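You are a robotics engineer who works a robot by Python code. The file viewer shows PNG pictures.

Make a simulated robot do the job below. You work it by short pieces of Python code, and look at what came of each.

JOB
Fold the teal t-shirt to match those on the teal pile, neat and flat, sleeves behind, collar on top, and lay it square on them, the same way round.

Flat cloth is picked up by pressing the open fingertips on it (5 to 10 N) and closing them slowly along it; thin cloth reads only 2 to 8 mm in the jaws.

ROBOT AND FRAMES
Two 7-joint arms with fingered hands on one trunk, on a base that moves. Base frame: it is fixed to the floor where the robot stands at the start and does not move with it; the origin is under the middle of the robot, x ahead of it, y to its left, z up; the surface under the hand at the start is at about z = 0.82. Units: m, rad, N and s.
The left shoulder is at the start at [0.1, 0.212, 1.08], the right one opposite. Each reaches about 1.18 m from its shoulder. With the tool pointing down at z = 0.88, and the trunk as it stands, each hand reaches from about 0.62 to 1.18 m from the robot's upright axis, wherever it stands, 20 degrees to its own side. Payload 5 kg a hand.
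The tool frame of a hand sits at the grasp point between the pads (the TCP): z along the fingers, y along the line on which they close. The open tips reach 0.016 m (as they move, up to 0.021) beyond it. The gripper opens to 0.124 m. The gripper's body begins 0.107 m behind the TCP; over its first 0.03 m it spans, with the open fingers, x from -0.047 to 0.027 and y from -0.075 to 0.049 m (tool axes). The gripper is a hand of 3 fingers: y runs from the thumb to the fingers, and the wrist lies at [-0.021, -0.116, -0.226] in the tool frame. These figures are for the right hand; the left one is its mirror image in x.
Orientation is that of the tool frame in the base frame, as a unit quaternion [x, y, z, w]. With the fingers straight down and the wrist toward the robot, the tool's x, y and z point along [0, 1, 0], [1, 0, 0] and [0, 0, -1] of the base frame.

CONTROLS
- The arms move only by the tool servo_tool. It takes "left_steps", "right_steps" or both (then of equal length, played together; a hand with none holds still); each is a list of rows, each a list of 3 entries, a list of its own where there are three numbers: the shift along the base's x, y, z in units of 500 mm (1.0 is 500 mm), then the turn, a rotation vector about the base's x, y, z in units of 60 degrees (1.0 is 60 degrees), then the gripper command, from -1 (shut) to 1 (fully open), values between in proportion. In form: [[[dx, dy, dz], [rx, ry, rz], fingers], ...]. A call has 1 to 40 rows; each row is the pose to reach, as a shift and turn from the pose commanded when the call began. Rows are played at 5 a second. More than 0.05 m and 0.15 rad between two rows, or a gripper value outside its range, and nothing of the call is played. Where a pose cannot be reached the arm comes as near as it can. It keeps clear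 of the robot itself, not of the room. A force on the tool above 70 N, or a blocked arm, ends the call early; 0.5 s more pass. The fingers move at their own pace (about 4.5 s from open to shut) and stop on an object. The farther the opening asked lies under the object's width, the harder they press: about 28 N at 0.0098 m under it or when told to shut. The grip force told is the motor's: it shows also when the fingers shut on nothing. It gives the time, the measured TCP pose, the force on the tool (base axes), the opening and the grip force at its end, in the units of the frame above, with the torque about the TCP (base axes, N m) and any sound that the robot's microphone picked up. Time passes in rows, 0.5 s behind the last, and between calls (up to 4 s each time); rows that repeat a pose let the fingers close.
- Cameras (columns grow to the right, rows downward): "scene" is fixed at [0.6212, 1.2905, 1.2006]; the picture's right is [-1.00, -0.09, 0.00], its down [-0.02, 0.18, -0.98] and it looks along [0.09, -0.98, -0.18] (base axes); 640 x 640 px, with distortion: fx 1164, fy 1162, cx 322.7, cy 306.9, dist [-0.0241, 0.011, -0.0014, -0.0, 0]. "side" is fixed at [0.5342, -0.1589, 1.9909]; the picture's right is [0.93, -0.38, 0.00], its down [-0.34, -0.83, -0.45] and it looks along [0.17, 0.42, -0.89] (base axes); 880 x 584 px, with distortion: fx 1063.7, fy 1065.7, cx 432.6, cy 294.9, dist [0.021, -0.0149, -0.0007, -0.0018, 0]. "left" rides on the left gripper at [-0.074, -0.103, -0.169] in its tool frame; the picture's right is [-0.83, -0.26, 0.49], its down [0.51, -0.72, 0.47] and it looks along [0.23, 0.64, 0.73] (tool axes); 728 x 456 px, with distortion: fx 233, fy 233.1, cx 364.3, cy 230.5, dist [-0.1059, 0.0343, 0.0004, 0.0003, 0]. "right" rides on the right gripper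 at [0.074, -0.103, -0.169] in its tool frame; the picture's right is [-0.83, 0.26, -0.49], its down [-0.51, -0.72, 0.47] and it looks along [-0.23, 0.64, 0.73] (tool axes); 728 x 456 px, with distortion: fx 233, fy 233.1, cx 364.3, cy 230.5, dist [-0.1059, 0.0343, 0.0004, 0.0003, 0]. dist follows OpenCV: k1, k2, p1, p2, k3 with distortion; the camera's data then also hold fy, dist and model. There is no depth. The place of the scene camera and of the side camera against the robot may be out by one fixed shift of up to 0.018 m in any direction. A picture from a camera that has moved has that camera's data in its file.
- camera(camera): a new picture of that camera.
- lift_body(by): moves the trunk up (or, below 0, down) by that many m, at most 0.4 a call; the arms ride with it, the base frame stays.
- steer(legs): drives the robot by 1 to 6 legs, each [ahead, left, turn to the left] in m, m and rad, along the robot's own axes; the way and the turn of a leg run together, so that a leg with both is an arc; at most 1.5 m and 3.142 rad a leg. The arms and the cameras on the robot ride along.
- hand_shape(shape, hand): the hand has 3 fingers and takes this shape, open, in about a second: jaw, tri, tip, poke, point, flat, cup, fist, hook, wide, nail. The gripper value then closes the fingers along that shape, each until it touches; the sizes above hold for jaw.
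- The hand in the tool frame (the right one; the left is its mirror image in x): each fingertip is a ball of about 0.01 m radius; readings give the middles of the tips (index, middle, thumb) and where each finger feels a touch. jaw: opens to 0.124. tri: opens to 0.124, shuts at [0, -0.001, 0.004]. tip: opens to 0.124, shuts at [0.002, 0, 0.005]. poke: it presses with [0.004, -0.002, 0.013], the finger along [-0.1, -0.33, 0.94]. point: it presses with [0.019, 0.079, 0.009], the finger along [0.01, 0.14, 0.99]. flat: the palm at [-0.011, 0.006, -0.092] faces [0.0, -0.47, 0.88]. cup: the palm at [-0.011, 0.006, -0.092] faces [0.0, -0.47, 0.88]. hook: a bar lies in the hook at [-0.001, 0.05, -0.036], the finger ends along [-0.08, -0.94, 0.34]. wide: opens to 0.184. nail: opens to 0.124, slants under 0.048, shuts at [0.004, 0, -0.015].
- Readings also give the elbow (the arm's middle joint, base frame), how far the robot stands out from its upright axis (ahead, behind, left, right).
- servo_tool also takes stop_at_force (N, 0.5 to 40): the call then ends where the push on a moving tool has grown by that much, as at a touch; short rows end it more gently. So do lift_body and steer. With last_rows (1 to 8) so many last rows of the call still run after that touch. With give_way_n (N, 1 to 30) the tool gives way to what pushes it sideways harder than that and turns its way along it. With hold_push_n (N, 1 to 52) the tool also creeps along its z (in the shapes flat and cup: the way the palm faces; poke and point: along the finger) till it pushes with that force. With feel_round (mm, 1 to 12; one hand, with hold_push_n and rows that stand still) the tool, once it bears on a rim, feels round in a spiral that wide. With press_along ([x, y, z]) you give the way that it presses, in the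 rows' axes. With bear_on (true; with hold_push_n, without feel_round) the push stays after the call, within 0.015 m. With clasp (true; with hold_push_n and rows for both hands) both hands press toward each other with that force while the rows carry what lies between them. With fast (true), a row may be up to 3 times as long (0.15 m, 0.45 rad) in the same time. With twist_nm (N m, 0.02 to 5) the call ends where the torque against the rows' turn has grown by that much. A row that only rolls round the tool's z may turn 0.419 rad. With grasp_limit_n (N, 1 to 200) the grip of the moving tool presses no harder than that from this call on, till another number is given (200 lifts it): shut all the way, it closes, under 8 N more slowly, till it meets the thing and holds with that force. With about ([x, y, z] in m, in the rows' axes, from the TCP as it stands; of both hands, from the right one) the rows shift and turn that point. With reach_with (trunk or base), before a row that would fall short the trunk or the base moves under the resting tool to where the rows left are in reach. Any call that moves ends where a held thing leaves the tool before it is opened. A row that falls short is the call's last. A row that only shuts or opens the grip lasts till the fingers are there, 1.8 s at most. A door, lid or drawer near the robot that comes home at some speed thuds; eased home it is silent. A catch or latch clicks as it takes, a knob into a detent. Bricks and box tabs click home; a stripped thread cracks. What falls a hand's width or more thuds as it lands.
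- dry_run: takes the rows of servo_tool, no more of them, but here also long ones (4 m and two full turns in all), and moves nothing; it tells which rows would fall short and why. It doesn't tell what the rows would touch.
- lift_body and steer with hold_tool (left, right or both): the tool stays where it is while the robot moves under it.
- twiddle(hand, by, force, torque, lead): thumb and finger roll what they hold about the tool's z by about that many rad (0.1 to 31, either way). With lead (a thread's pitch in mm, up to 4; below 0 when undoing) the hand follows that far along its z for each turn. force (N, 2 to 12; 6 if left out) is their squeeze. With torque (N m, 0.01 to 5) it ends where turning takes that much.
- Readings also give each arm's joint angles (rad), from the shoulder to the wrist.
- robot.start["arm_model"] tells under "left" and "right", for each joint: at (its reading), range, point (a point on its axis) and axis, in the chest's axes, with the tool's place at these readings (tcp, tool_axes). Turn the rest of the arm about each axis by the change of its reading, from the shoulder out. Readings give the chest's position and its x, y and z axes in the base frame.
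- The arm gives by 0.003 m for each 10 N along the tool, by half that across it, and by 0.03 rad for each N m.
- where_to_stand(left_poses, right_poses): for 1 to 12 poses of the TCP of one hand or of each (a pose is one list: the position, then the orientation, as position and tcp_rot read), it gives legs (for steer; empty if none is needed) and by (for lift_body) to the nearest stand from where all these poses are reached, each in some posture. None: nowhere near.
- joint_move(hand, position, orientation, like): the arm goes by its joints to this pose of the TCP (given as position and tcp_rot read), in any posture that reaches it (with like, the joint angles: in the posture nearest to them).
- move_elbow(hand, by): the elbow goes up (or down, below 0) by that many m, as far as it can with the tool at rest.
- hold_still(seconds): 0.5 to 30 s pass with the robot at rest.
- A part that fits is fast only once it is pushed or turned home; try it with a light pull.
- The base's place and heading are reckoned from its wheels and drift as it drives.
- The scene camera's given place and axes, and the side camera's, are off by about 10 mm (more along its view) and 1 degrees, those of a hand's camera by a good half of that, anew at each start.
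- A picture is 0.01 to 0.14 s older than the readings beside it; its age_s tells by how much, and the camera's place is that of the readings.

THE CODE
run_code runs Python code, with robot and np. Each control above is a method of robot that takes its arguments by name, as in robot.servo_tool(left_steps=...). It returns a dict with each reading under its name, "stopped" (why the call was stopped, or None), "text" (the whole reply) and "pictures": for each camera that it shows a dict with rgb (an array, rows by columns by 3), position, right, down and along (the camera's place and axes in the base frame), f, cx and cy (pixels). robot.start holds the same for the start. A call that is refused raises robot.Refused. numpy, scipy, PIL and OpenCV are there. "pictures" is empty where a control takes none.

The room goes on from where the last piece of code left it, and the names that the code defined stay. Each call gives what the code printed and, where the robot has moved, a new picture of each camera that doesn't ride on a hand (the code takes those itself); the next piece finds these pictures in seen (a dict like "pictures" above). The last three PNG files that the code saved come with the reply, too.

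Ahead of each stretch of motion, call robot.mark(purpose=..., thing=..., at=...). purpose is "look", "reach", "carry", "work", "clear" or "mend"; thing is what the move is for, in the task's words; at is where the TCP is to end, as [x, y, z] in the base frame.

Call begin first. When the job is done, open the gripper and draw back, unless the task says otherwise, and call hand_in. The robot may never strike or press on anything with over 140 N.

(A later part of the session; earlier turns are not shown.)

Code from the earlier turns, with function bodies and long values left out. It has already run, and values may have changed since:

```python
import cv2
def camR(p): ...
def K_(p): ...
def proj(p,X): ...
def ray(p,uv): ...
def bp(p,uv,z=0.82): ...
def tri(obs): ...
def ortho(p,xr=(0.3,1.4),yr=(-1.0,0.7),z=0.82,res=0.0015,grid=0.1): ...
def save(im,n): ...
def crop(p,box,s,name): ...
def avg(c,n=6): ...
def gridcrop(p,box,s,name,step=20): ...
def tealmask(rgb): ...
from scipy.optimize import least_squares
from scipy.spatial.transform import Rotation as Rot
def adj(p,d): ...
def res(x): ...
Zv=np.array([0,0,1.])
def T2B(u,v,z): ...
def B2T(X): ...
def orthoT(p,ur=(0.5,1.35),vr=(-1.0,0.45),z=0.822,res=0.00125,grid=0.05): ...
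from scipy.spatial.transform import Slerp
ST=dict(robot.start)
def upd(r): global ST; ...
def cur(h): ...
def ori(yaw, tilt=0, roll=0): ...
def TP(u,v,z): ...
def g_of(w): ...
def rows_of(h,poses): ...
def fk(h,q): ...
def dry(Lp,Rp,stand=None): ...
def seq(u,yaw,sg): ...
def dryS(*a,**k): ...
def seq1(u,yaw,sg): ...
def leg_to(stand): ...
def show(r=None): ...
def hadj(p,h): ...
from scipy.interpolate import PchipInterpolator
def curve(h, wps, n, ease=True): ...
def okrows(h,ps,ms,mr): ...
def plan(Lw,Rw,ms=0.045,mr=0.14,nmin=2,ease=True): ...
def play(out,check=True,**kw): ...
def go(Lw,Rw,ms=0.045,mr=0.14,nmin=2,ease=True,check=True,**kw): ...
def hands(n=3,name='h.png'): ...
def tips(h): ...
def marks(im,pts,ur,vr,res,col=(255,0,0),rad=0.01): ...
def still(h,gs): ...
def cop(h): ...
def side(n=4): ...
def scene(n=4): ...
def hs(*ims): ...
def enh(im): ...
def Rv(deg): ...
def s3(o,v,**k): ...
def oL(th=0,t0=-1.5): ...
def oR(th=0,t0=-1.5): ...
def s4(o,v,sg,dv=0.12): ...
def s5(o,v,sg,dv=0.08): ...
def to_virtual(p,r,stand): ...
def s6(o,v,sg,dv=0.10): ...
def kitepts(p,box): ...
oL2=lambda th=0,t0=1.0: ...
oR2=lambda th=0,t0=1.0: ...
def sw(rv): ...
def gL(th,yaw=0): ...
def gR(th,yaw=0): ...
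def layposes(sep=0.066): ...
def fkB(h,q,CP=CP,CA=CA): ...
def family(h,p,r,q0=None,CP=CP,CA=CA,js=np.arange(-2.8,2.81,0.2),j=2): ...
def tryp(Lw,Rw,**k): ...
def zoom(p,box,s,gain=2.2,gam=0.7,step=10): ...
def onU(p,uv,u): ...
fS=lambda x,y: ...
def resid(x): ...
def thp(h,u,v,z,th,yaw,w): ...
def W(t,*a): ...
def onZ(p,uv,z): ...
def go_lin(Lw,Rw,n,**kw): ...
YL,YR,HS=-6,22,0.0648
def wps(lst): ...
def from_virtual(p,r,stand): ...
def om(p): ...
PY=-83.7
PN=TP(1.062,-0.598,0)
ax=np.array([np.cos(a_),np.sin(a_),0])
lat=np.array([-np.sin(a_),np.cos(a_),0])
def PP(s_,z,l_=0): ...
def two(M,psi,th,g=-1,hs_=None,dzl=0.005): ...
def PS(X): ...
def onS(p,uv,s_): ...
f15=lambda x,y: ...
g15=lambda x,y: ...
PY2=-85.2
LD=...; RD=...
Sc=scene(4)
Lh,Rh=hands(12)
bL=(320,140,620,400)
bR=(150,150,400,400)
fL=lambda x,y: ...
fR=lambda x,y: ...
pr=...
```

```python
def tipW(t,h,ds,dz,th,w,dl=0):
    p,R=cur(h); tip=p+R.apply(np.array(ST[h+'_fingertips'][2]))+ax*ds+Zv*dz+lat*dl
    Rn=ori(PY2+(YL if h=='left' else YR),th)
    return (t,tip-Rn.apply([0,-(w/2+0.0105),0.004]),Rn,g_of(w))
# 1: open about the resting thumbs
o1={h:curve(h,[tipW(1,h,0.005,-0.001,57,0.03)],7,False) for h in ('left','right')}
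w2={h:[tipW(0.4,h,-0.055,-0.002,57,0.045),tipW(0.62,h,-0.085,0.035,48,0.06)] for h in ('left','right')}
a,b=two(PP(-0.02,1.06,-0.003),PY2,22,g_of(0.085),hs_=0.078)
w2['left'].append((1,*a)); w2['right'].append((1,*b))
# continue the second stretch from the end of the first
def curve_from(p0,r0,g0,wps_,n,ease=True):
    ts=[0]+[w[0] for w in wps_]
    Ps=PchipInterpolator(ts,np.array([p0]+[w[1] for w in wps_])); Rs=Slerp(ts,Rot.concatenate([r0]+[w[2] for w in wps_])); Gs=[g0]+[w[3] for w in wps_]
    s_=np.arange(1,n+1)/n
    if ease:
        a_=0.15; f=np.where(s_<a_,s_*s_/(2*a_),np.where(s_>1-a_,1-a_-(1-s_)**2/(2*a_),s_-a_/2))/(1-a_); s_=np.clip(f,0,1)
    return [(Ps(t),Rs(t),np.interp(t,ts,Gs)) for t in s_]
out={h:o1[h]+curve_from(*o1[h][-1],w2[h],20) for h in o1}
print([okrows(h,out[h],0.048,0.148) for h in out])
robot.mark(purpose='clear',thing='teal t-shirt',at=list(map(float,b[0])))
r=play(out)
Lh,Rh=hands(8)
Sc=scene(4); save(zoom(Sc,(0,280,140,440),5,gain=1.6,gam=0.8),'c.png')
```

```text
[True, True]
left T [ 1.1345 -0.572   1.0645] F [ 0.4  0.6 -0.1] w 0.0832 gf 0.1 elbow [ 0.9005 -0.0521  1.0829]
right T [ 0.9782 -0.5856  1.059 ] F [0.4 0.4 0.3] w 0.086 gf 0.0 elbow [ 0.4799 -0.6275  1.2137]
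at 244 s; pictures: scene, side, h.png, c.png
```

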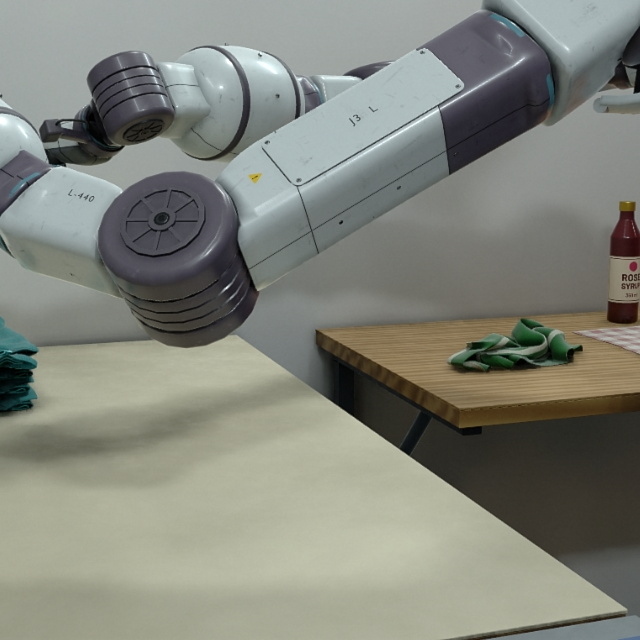

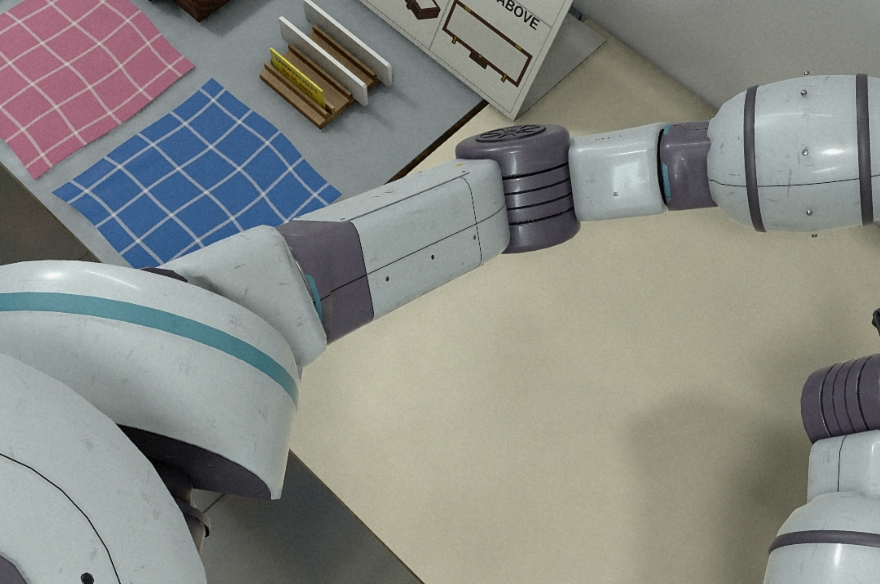

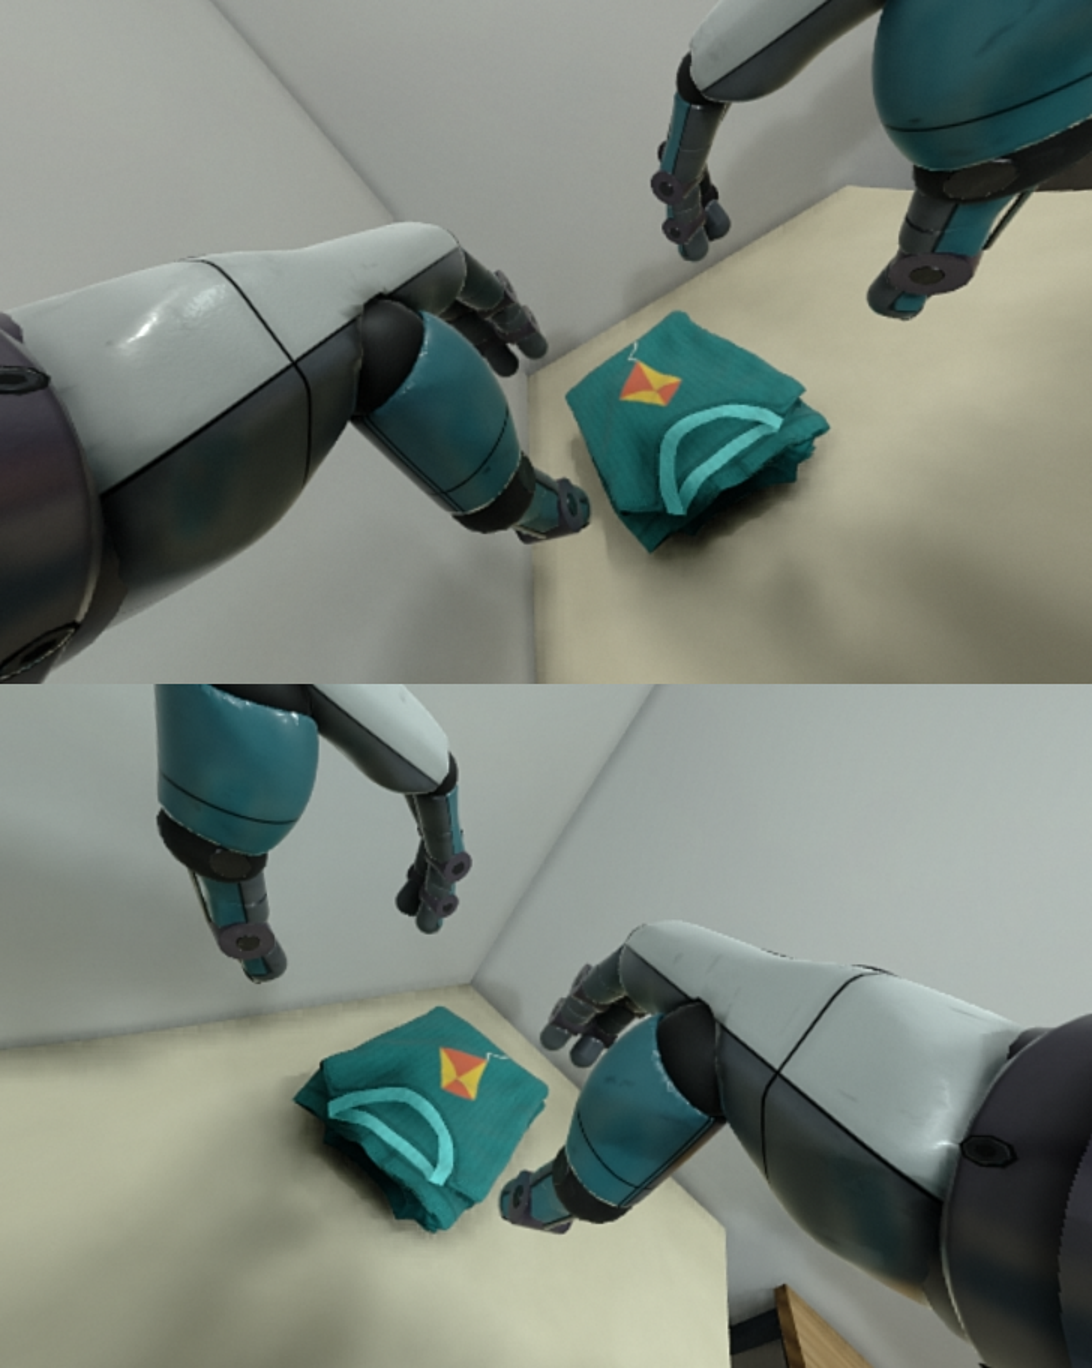

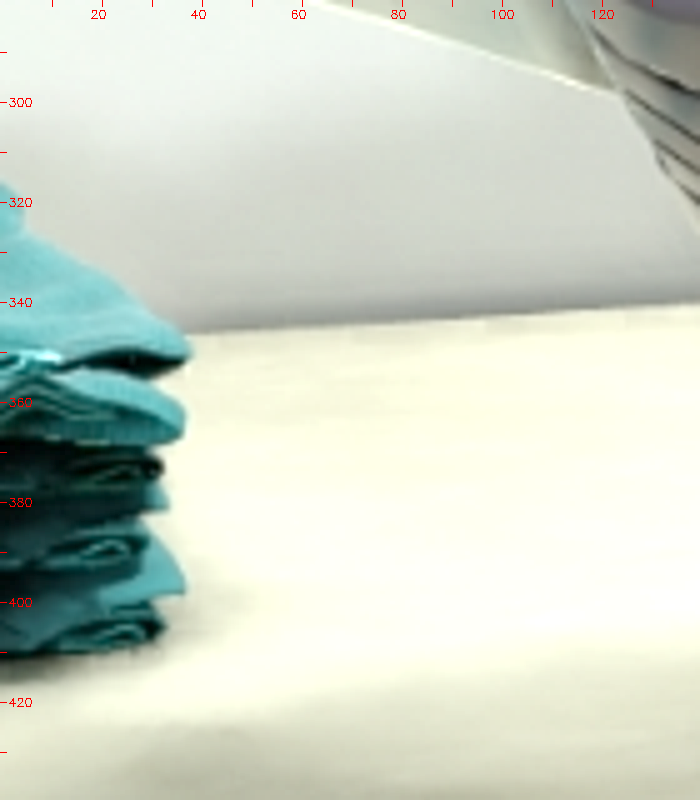

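```python
Lh,Rh=hands(12)
bL=(360,190,570,380); bR=(180,200,390,380)
save(zoom(Lh,bL,6,gain=2.0,gam=0.75),'a.png'); save(zoom(Rh,bR,6,gain=2.0,gam=0.75),'b.png')
def orthoP(p,z,res=0.0005,sr=(-0.06,0.29),lr=(-0.14,0.14)):
    ss=np.arange(sr[1],sr[0],-res); ls=np.arange(lr[1],lr[0],-res); Lg,Sg=np.meshgrid(ls,ss)
    X=PN+Sg[...,None]*ax+Lg[...,None]*lat+Zv*z
    uv=proj(p,X).astype(np.float32); im=cv2.remap(np.ascontiguousarray(p['rgb']),uv[...,0],uv[...,1],cv2.INTER_CUBIC)
    im=(np.clip(im/255*1.6,0,1)**0.8*255).astype(np.uint8).copy()
    P_=np.array([[0.018,0.098],[0.235,0.085],[0.233,-0.10],[0.03,-0.10],[0.0,-0.054],[0.0,0.05]])
    q=np.stack([(lr[1]-P_[:,1])/res,(sr[1]-P_[:,0])/res],1).astype(np.int32); cv2.polylines(im,[q],True,(255,0,0),1)
    return im
save(np.hstack([orthoP(Lh,0.9),orthoP(Rh,0.9)]),'c.png')
print(PS(Lh['position']),PS(Rh['position']))
```

```text
[-0.1871  0.0287  1.1767] [-0.1945 -0.0697  1.1765]
at 244 s; pictures: a.png, b.png, c.png
```

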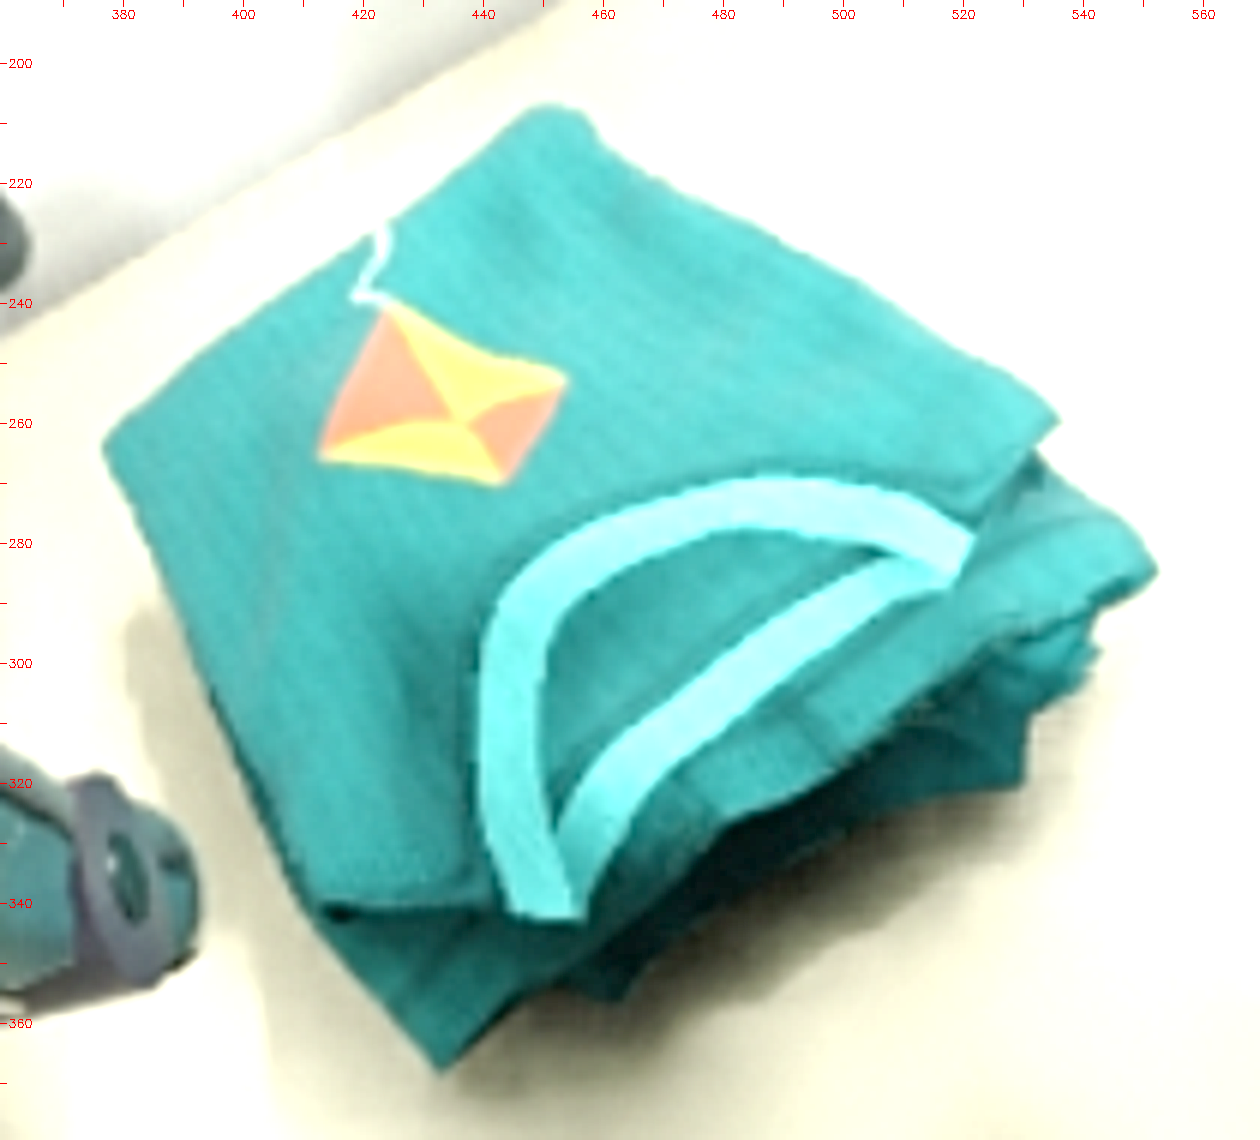

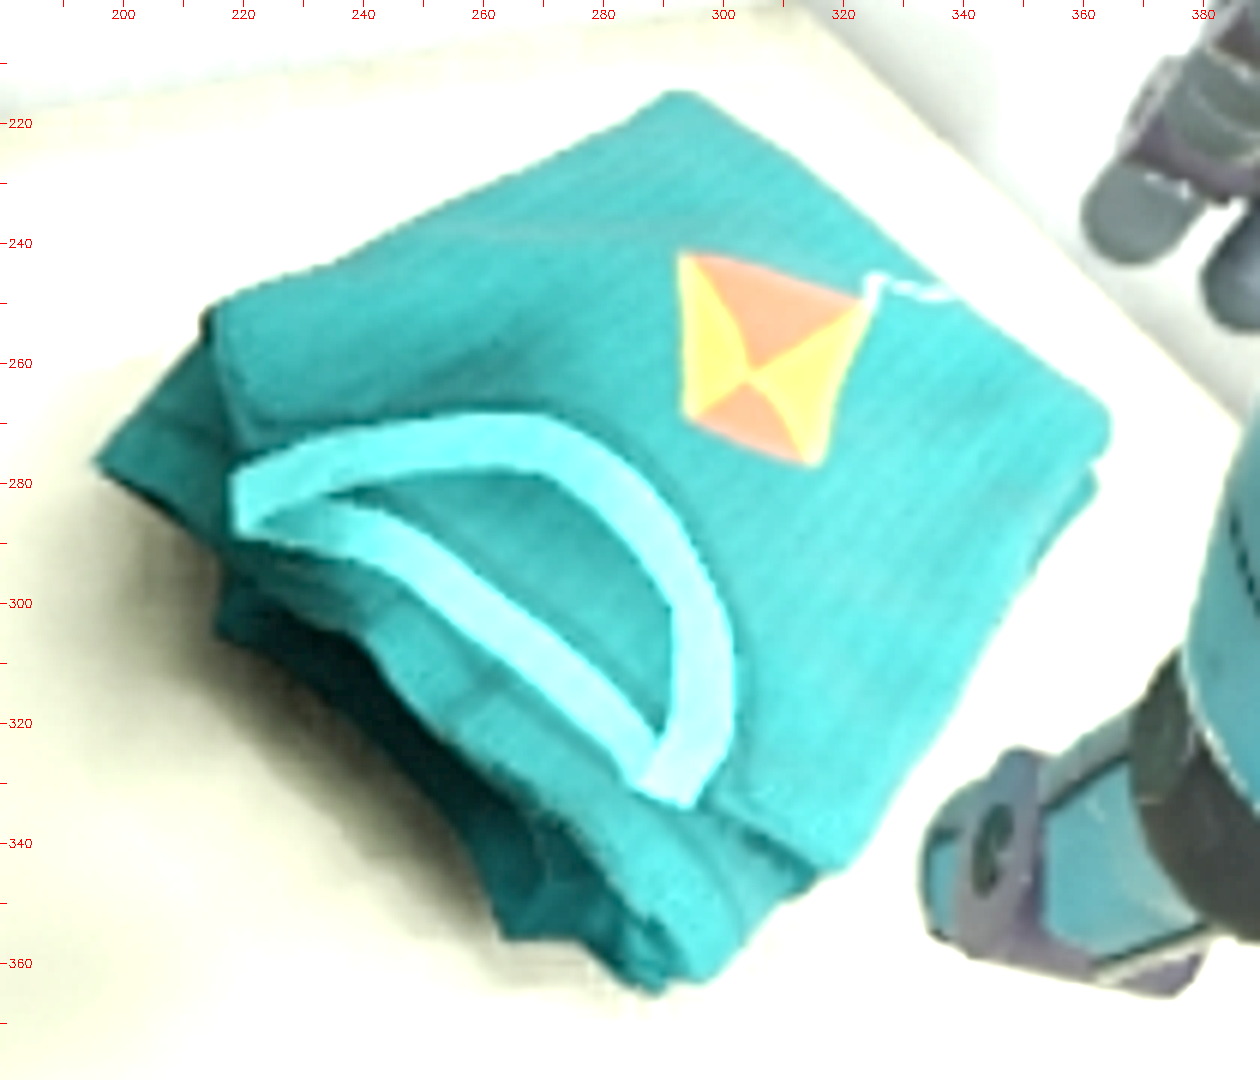

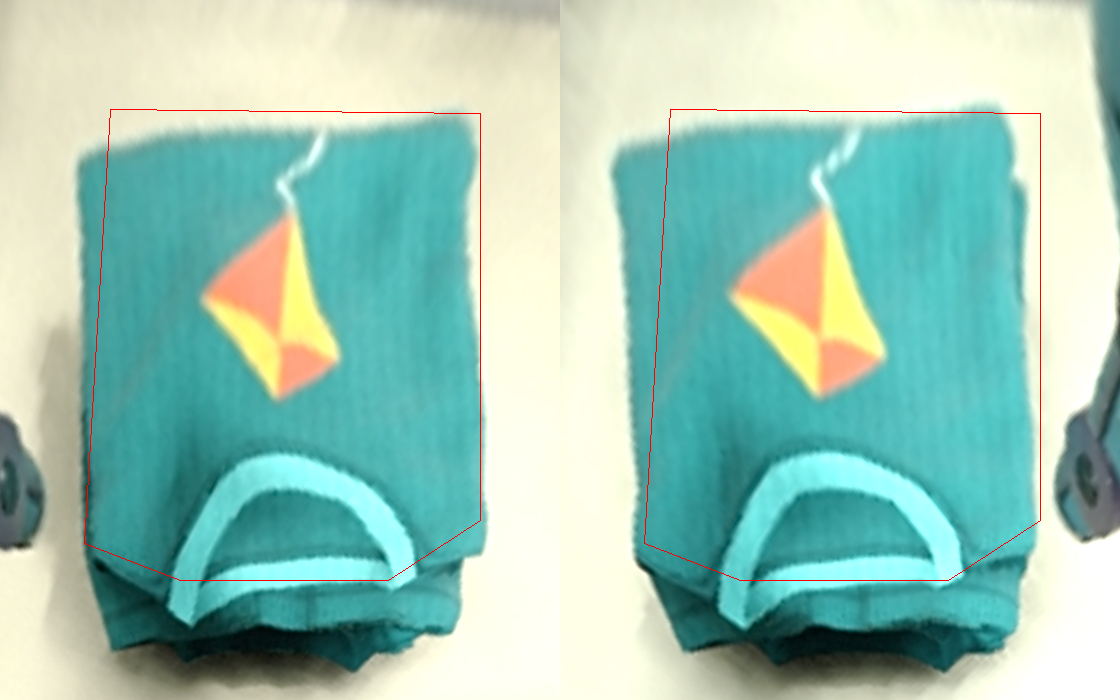

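```python
fL=lambda x,y:(bL[0]+x/6-0.5,bL[1]+y/6-0.5); fR=lambda x,y:(bR[0]+x/6-0.5,bR[1]+y/6-0.5)
pr={'farL':(fL(103,445),fR(678,90)),'farR':(fL(560,104),fR(1110,420)),'kTip':(fL(388,303),fR(866,300)),'kL':(fL(317,460),fR(679,252)),'kR':(fL(570,377),fR(822,466)),'kTop':(fL(503,487),fR(684,416)),'kC':(fL(466,425),fR(750,375)),'kink':(fL(353,297),fR(872,276)),
'neckL':(fL(586,920),fR(238,535)),'collL':(fL(512,914),fR(231,476)),'neckR':(fL(952,588),fR(637,793)),'collR':(fL(976,540),fR(692,808)),
'shL':(fL(308,905),fR(208,308)),'shR':(fL(1060,420),fR(845,868)),'hemL':(fL(442,1075),fR(95,465)),'hemR':(fL(1158,572),fR(708,982)),
'P3 neckL':(fL(618,1002),fR(215,633)),'P3 neckR':(fL(1022,787),fR(503,938)),
'T1':(f15(529,373),g15(470,984)),'T2':(f15(848,186),g15(724,1228))}
def bundle(L_,R_,pr,fixz={},fixed={}):
    names=list(pr); X0=np.array([tri([(L_,pr[k][0]),(R_,pr[k][1])])[0] for k in names]); PRI=np.array([0.004]*3+[0.012]*3)
    def rs(x):
        l=adj(L_,x[:6]); r_=adj(R_,x[6:12]); X=x[12:].reshape(-1,3); o=[]
        for i,k in enumerate(names):
            sg=1.5 if k.startswith(('far','sh','hemR','T')) else 0.5
            o+=list((proj(l,X[i])-pr[k][0])/sg)+list((proj(r_,X[i])-pr[k][1])/sg)
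            if k in fixz: o.append((X[i][2]-fixz[k][0])/fixz[k][1])
            if k in fixed: o+=list((X[i]-fixed[k][0])/fixed[k][1])
        return np.r_[o,x[:6]/PRI,x[6:12]/PRI]
    s_=least_squares(rs,np.r_[np.zeros(12),X0.ravel()],x_scale=0.01)
    print('cost',s_.cost,np.round(s_.x[:12],4))
    return dict(zip(names,s_.x[12:].reshape(-1,3))),adj(L_,s_.x[:6]),adj(R_,s_.x[6:12])
XX,l,r_=bundle(Lh,Rh,pr,fixz={'T1':(0.822,0.002),'T2':(0.822,0.002),'P3 neckL':(0.829,0.003),'P3 neckR':(0.827,0.003)})
for k,X in XX.items(): print(k,PS(X), B2T(X) if k[0]=='T' else '')
```

```text
cost 5.371684083245459 [ 0.0018  0.0021 -0.0007 -0.0043 -0.0005  0.0063 -0.0018 -0.0021 -0.0001  0.0045  0.0006 -0.0072]
farL [0.1992 0.1032 0.9067] 
farR [ 0.2051 -0.0854  0.9145] 
kTip [ 0.1703 -0.0002  0.9121] 
kL [0.1211 0.044  0.9169] 
kR [ 0.1167 -0.028   0.8953] 
kTop [0.0875 0.0068 0.9028] 
kC [0.1135 0.0042 0.9053] 
kink [0.1899 0.0066 0.9072] 
neckL [-0.0188  0.0477  0.8917] 
collL [-0.0104  0.0604  0.893 ] 
neckR [-0.002  -0.0542  0.8965] 
collR [ 0.004  -0.0654  0.897 ] 
shL [0.0127 0.0994 0.8988] 
shR [ 0.0211 -0.1009  0.8925] 
hemL [-0.0125  0.0954  0.859 ] 
hemR [-0.0105 -0.0926  0.8753] 
P3 neckL [-0.0028  0.0547  0.8284] 
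P3 neckR [-0.0084 -0.0505  0.8282] 
T1 [0.4664 0.1832 0.822 ] [ 1.2953 -1.0415  0.822 ]
T2 [ 0.3683 -0.5144  0.8219] [ 0.5912 -1.0205  0.8219]
at 244 s; pictures: none, as the robot has not moved
```

```python
print('pile far right corner',PS(bp(r_,fR(1098,482),0.872)[0]),'my corner',[PS(bp(r_,fR(1110,432),z)[0]) for z in (0.895,0.905)])
robot.mark(purpose='reach',thing='teal t-shirt',at=list(map(float,PP(0.16,0.9,-0.07))))
try:
    r=upd(robot.hand_shape(shape='flat',hand='both'))
except Exception as e:
    print('both refused:',e)
    r=upd(robot.hand_shape(shape='flat',hand='left')); r=upd(robot.hand_shape(shape='flat',hand='right'))
GR={'left':1.0,'right':1.0}
show(r); print(ST['left_fingertips'],ST['right_fingertips'])
Lh,Rh=hands(4)
```

```text
pile far right corner [ 0.2331 -0.0979  0.872 ] my corner [array([ 0.229, -0.089,  0.895]), array([ 0.214 , -0.0884,  0.905 ])]
both refused: no such shape or hand
left T [ 1.1346 -0.572   1.0649] F [ 0.2  0.2 -0.3] w 0.119 gf 0.0 elbow [ 0.9005 -0.0521  1.0829]
right T [ 0.9784 -0.5853  1.0596] F [0.4 0.  0.4] w 0.119 gf 0.1 elbow [ 0.4799 -0.6275  1.2137]
[[-0.0159, 0.1176, -0.0314], [0.0158, 0.1315, -0.0236], [-0.0516, 0.069, -0.0586]] [[0.0162, 0.1137, -0.0257], [-0.0144, 0.1289, -0.0224], [0.0578, 0.0662, -0.0554]]
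at 245 s; pictures: scene, side, h.png
```

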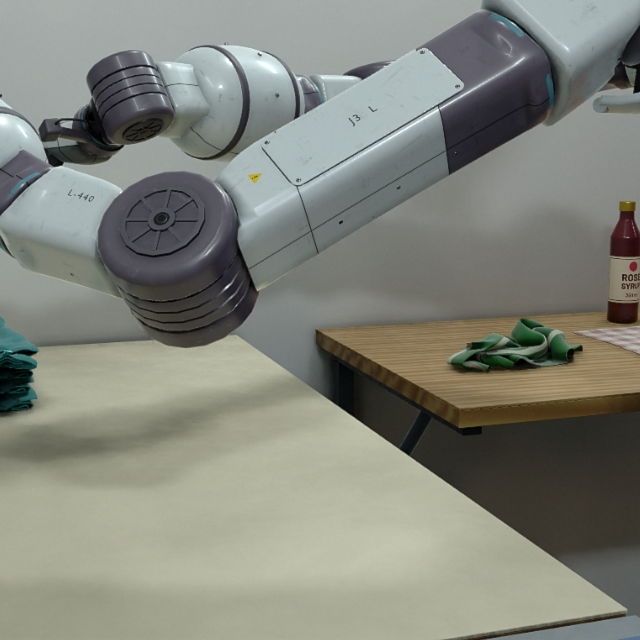

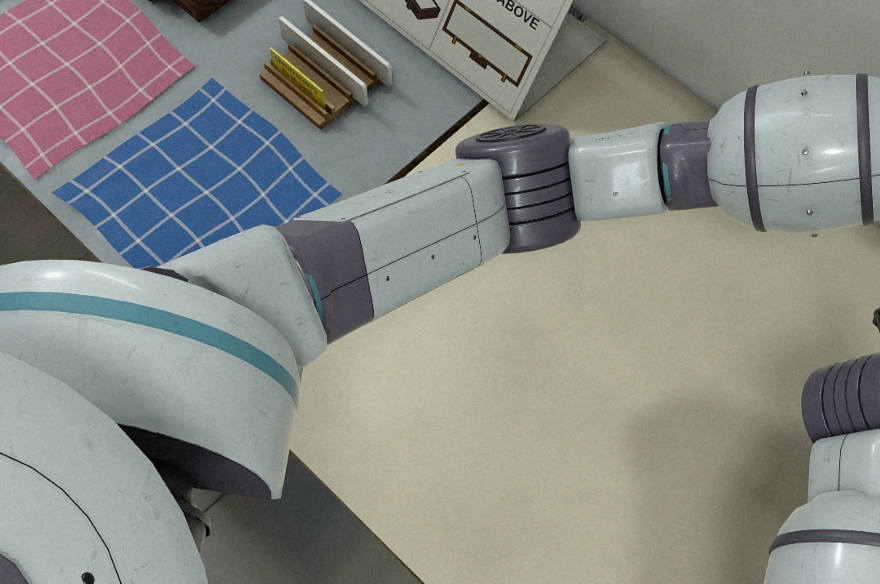

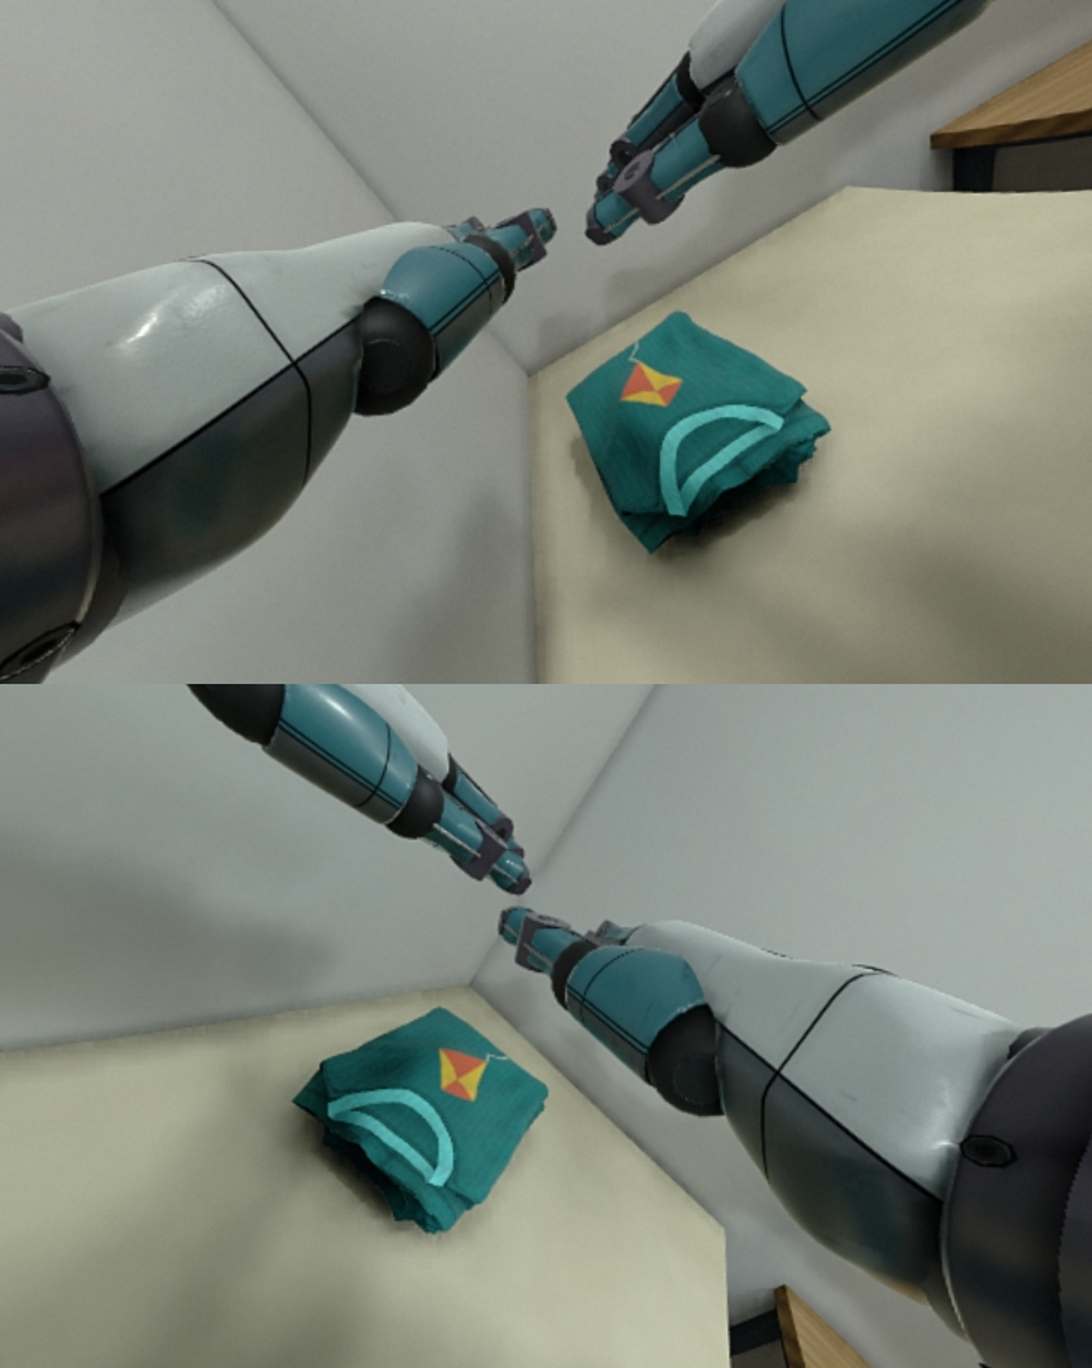

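```python
MT={'left':np.array([0.0158,0.1315,-0.0236]),'right':np.array([-0.0158,0.1315,-0.0236])}
def flatW(t,h,s_,l_,z,dy,th=26):
    R=ori(PY+dy,th); return (t,PP(s_,z+(0.004 if h=='left' else 0),l_)-R.apply(MT[h]),R,1.0)
Lw=[flatW(0.65,'left',0.195,0.070,0.985,-7,25),flatW(1,'left',0.203,0.070,0.917,-6)]
Rw=[flatW(0.65,'right',0.20,-0.066,0.985,21,25),flatW(1,'right',0.211,-0.064,0.917,21)]
for h,w in (('left',Lw),('right',Rw)):
    print(h,[PS(X) for X in w[-1][1]+w[-1][2].apply(np.array(ST[h+'_fingertips']))])
robot.mark(purpose='reach',thing='teal t-shirt',at=list(map(float,Rw[-1][1])))
r=go(Lw,Rw,nmin=12)
if r is not None and not r['stopped']:
    robot.mark(purpose='work',thing='teal t-shirt',at=list(map(float,Rw[-1][1]-Zv*0.02)))
    r=upd(robot.servo_tool(left_steps=still('left',[1]*11),right_steps=still('right',[1]*11),hold_push_n=10)); show(r)
    for h in ('left','right'):
        p,R=cur(h); print(h,[PS(X) for X in p+R.apply(np.array(ST[h+'_fingertips']))],ST[h+'_touch'],ST[h+'_torque'])
Lh,Rh=hands(4)
```

```text
left [array([0.1839, 0.0401, 0.9219]), array([0.203, 0.07 , 0.921]), array([0.1248, 0.0104, 0.9251])]
right [array([ 0.1837, -0.0402,  0.9111]), array([ 0.2088, -0.0633,  0.9148]), array([ 0.1168, -0.0213,  0.917 ])]
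rows 12
left T [ 1.1371 -0.6848  0.8419] F [0.2 0.2 0.6] w 0.119 gf 0.1 elbow [ 0.8396 -0.1737  1.0309]
right T [ 0.986  -0.7116  0.8383] F [0.4 0.1 0.5] w 0.0 gf 0.0 elbow [ 0.4558 -0.6056  1.12  ]
left T [ 1.1364 -0.6829  0.8265] F [-0.1 -0.9  9.5] w 0.119 gf 0.1 elbow [ 0.8356 -0.1799  1.0282]
right T [ 0.9862 -0.7099  0.8211] F [ 1.8 -1.1  9. ] w 0.0 gf 0.0 elbow [ 0.4582 -0.5957  1.109 ]
left [array([0.1824, 0.0394, 0.9072]), array([0.201 , 0.0706, 0.9059]), array([0.1244, 0.0118, 0.9107])] [None, [0.0205, 0.0289, 0.0156], None] [-0.37, 0.14, 0.01]
right [array([ 0.1841, -0.0391,  0.9014]), array([ 0.2086, -0.0642,  0.9034]), array([ 0.1185, -0.0267,  0.904 ])] [None, [-0.0226, 0.0058, 0.0139], None] [-0.09, -0.19, -0.08]
at 253 s; pictures: scene, side, h.png
```

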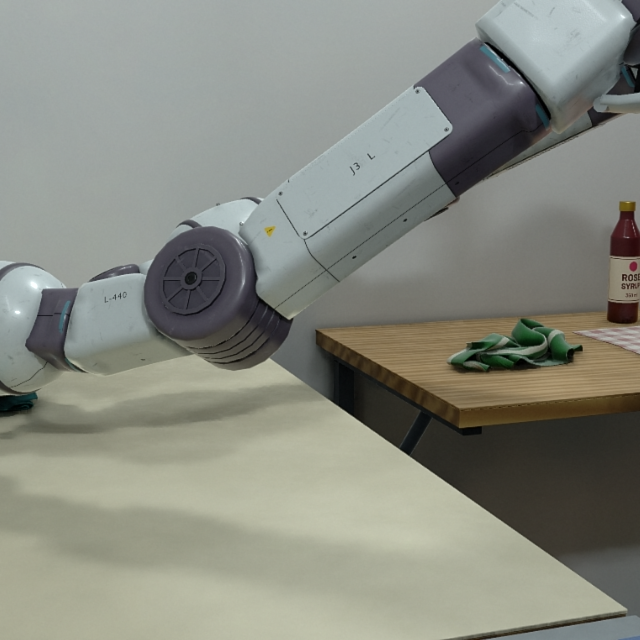

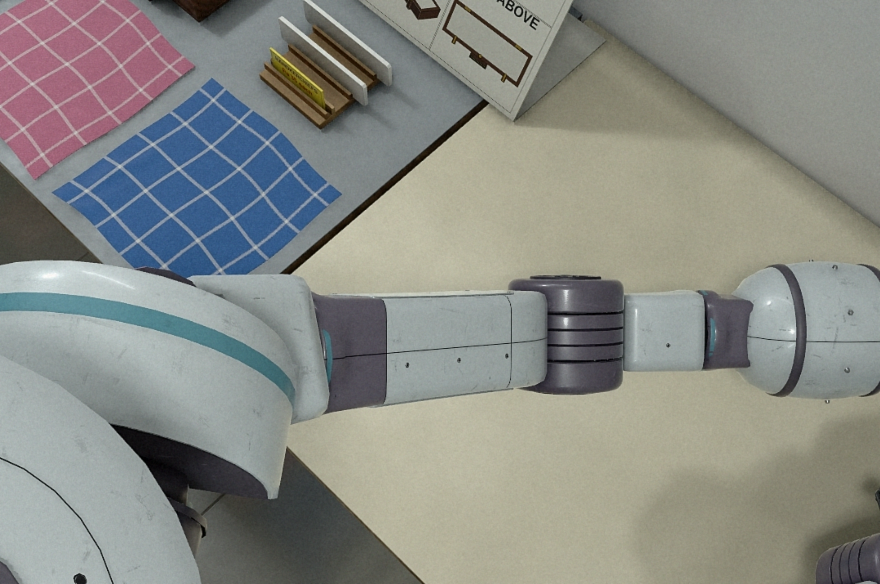

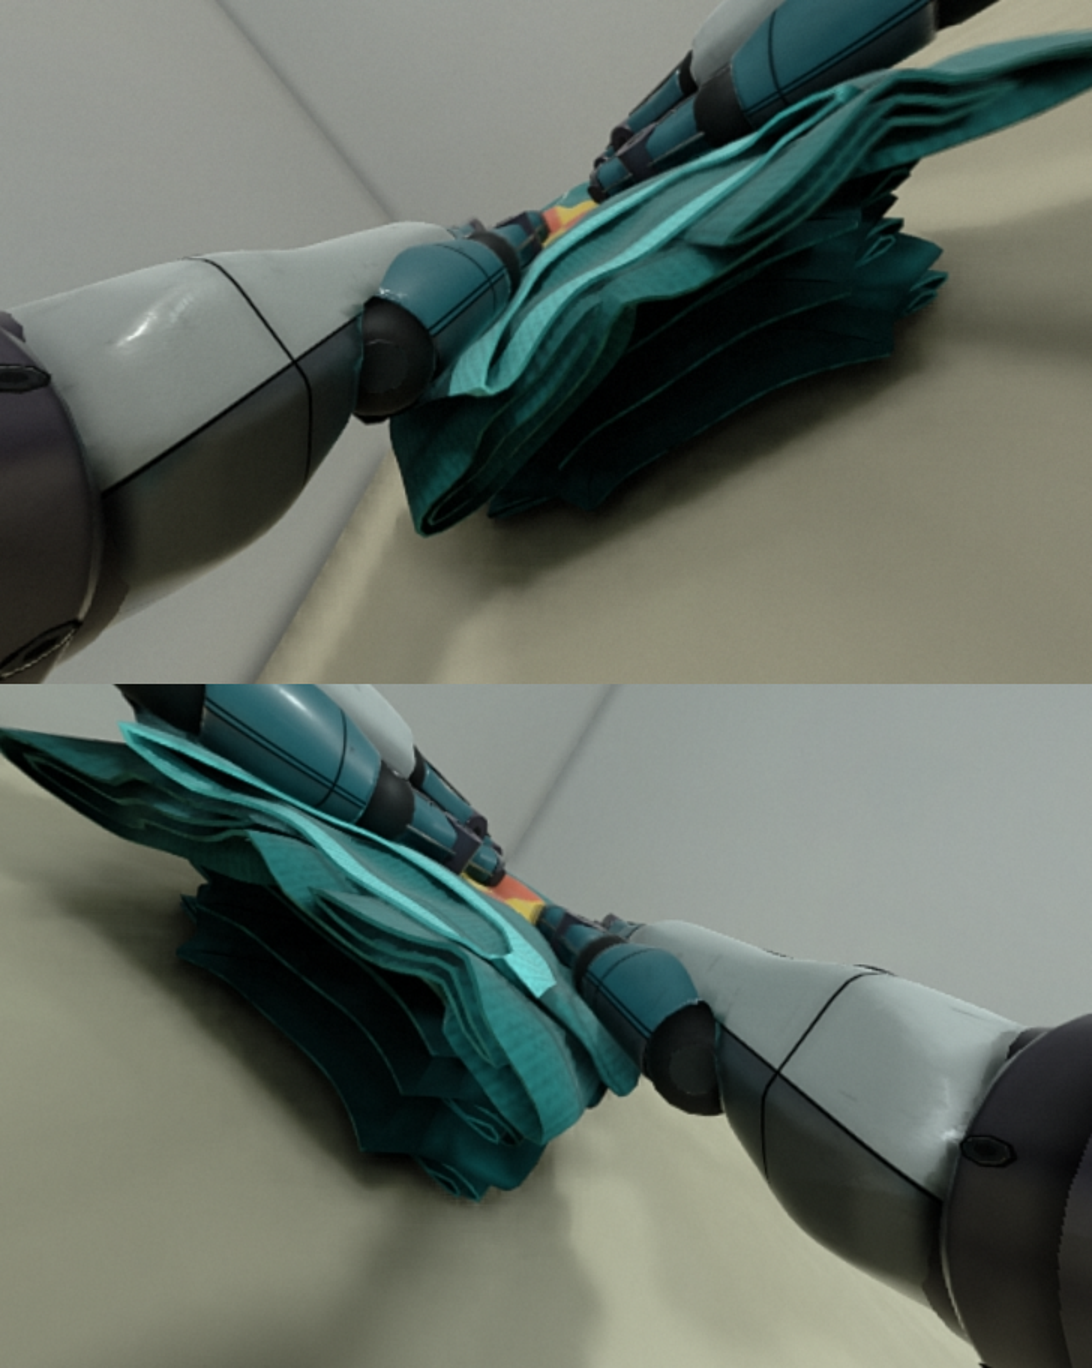

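```python
pr={'P3 neckL':((597,507),(180,958)),'P3 neckR':((892,352),(365,1152)),'P3 hemR':((945,275),(478,1200)),'P3 hemL':((490,516),(183,896)),'hemL':((422,535),(-2,731)),'neckL':((490,396),(120,724)),'collR':((853,90),(543,996)),'flapR':((697,243),(315,897))}
pr={k:(f15(*a),g15(*b)) for k,(a,b) in pr.items()}
pr['T1']=(f15(395,222),g15(505,858))
del pr['T1']
XX,l,r_=bundle(Lh,Rh,pr,fixz={'P3 neckL':(0.829,0.003),'P3 neckR':(0.827,0.003)})
for k,X in XX.items(): print(k,PS(X))
```

```text
cost 238.95674487281153 [-0.0017  0.0028 -0.0023  0.0042 -0.0306  0.0216  0.0017 -0.0028  0.0017 -0.001   0.0254 -0.0244]
P3 neckL [0.003  0.0516 0.8264]
P3 neckR [-0.0056 -0.0534  0.8299]
P3 hemR [ 0.0121 -0.0904  0.8269]
P3 hemL [0.034  0.1087 0.8199]
hemL [-0.0091  0.096   0.8667]
neckL [-0.0166  0.0436  0.896 ]
collR [ 0.0052 -0.0687  0.9005]
flapR [-0.0112 -0.0137  0.8936]
at 253 s; pictures: none, as the robot has not moved
```

```python
def slideW(h,ds,dl,dang):
    p,R=cur(h); c=PP(0.01,p[2]); Rz=Rot.from_euler('z',np.radians(dang))
    return [(1,c+Rz.apply(p-c)+ax*ds+lat*dl,Rz*R,1.0)]
Lw,Rw=slideW('left',0.015,0,-3.6),slideW('right',0.015,0,-3.6)
robot.mark(purpose='work',thing='teal t-shirt',at=list(map(float,Rw[-1][1])))
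r=go(Lw,Rw,nmin=9,hold_push_n=5)
for h in ('left','right'):
    p,R=cur(h); print(h,[PS(X) for X in p+R.apply(np.array(ST[h+'_fingertips']))])
La,Ra=hands(3,name='a.png')
if r is not None and not r['stopped']:
    pL,rL=cur('left'); pR,rR=cur('right')
    Lw=[(0.3,pL+Zv*0.045,rL,1.0),(1,PP(0.045,1.03,0.085),ori(PY-10,16),1.0)]
    Rw=[(0.3,pR+Zv*0.045,rR,1.0),(1,PP(0.045,1.025,-0.095),ori(PY+17,16),1.0)]
    robot.mark(purpose='clear',thing='teal t-shirt',at=list(map(float,Rw[-1][1])))
    r=go(Lw,Rw,nmin=11)
Lh,Rh=hands(10)
Sc=scene(4); save(zoom(Sc,(0,280,140,440),5,gain=1.6,gam=0.8),'c.png')
```

```text
rows 9
left T [ 1.1338 -0.702   0.828 ] F [-0.6  3.2  5. ] w 0.0 gf 0.0 elbow [ 0.8387 -0.2119  1.0502]
right T [ 0.9819 -0.7197  0.8222] F [1.6 0.2 4.8] w 0.119 gf 0.1 elbow [ 0.4614 -0.5915  1.1089]
left [array([0.2005, 0.0295, 0.9083]), array([0.2194, 0.0584, 0.9079]), array([0.1411, 0.0073, 0.912 ])]
right [array([ 0.1946, -0.0499,  0.9037]), array([ 0.2189, -0.0762,  0.9027]), array([ 0.131 , -0.0312,  0.9052])]
rows 11
left T [ 1.1523 -0.6343  1.025 ] F [ 0.3  0.2 -0.3] w 0.0 gf 0.1 elbow [ 0.8993 -0.1416  1.1071]
right T [ 0.9727 -0.6548  1.0213] F [ 0.  -0.1  0.1] w 0.119 gf 0.1 elbow [ 0.4638 -0.6368  1.1981]
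at 260 s; pictures: scene, side, a.png, h.png, c.png
```

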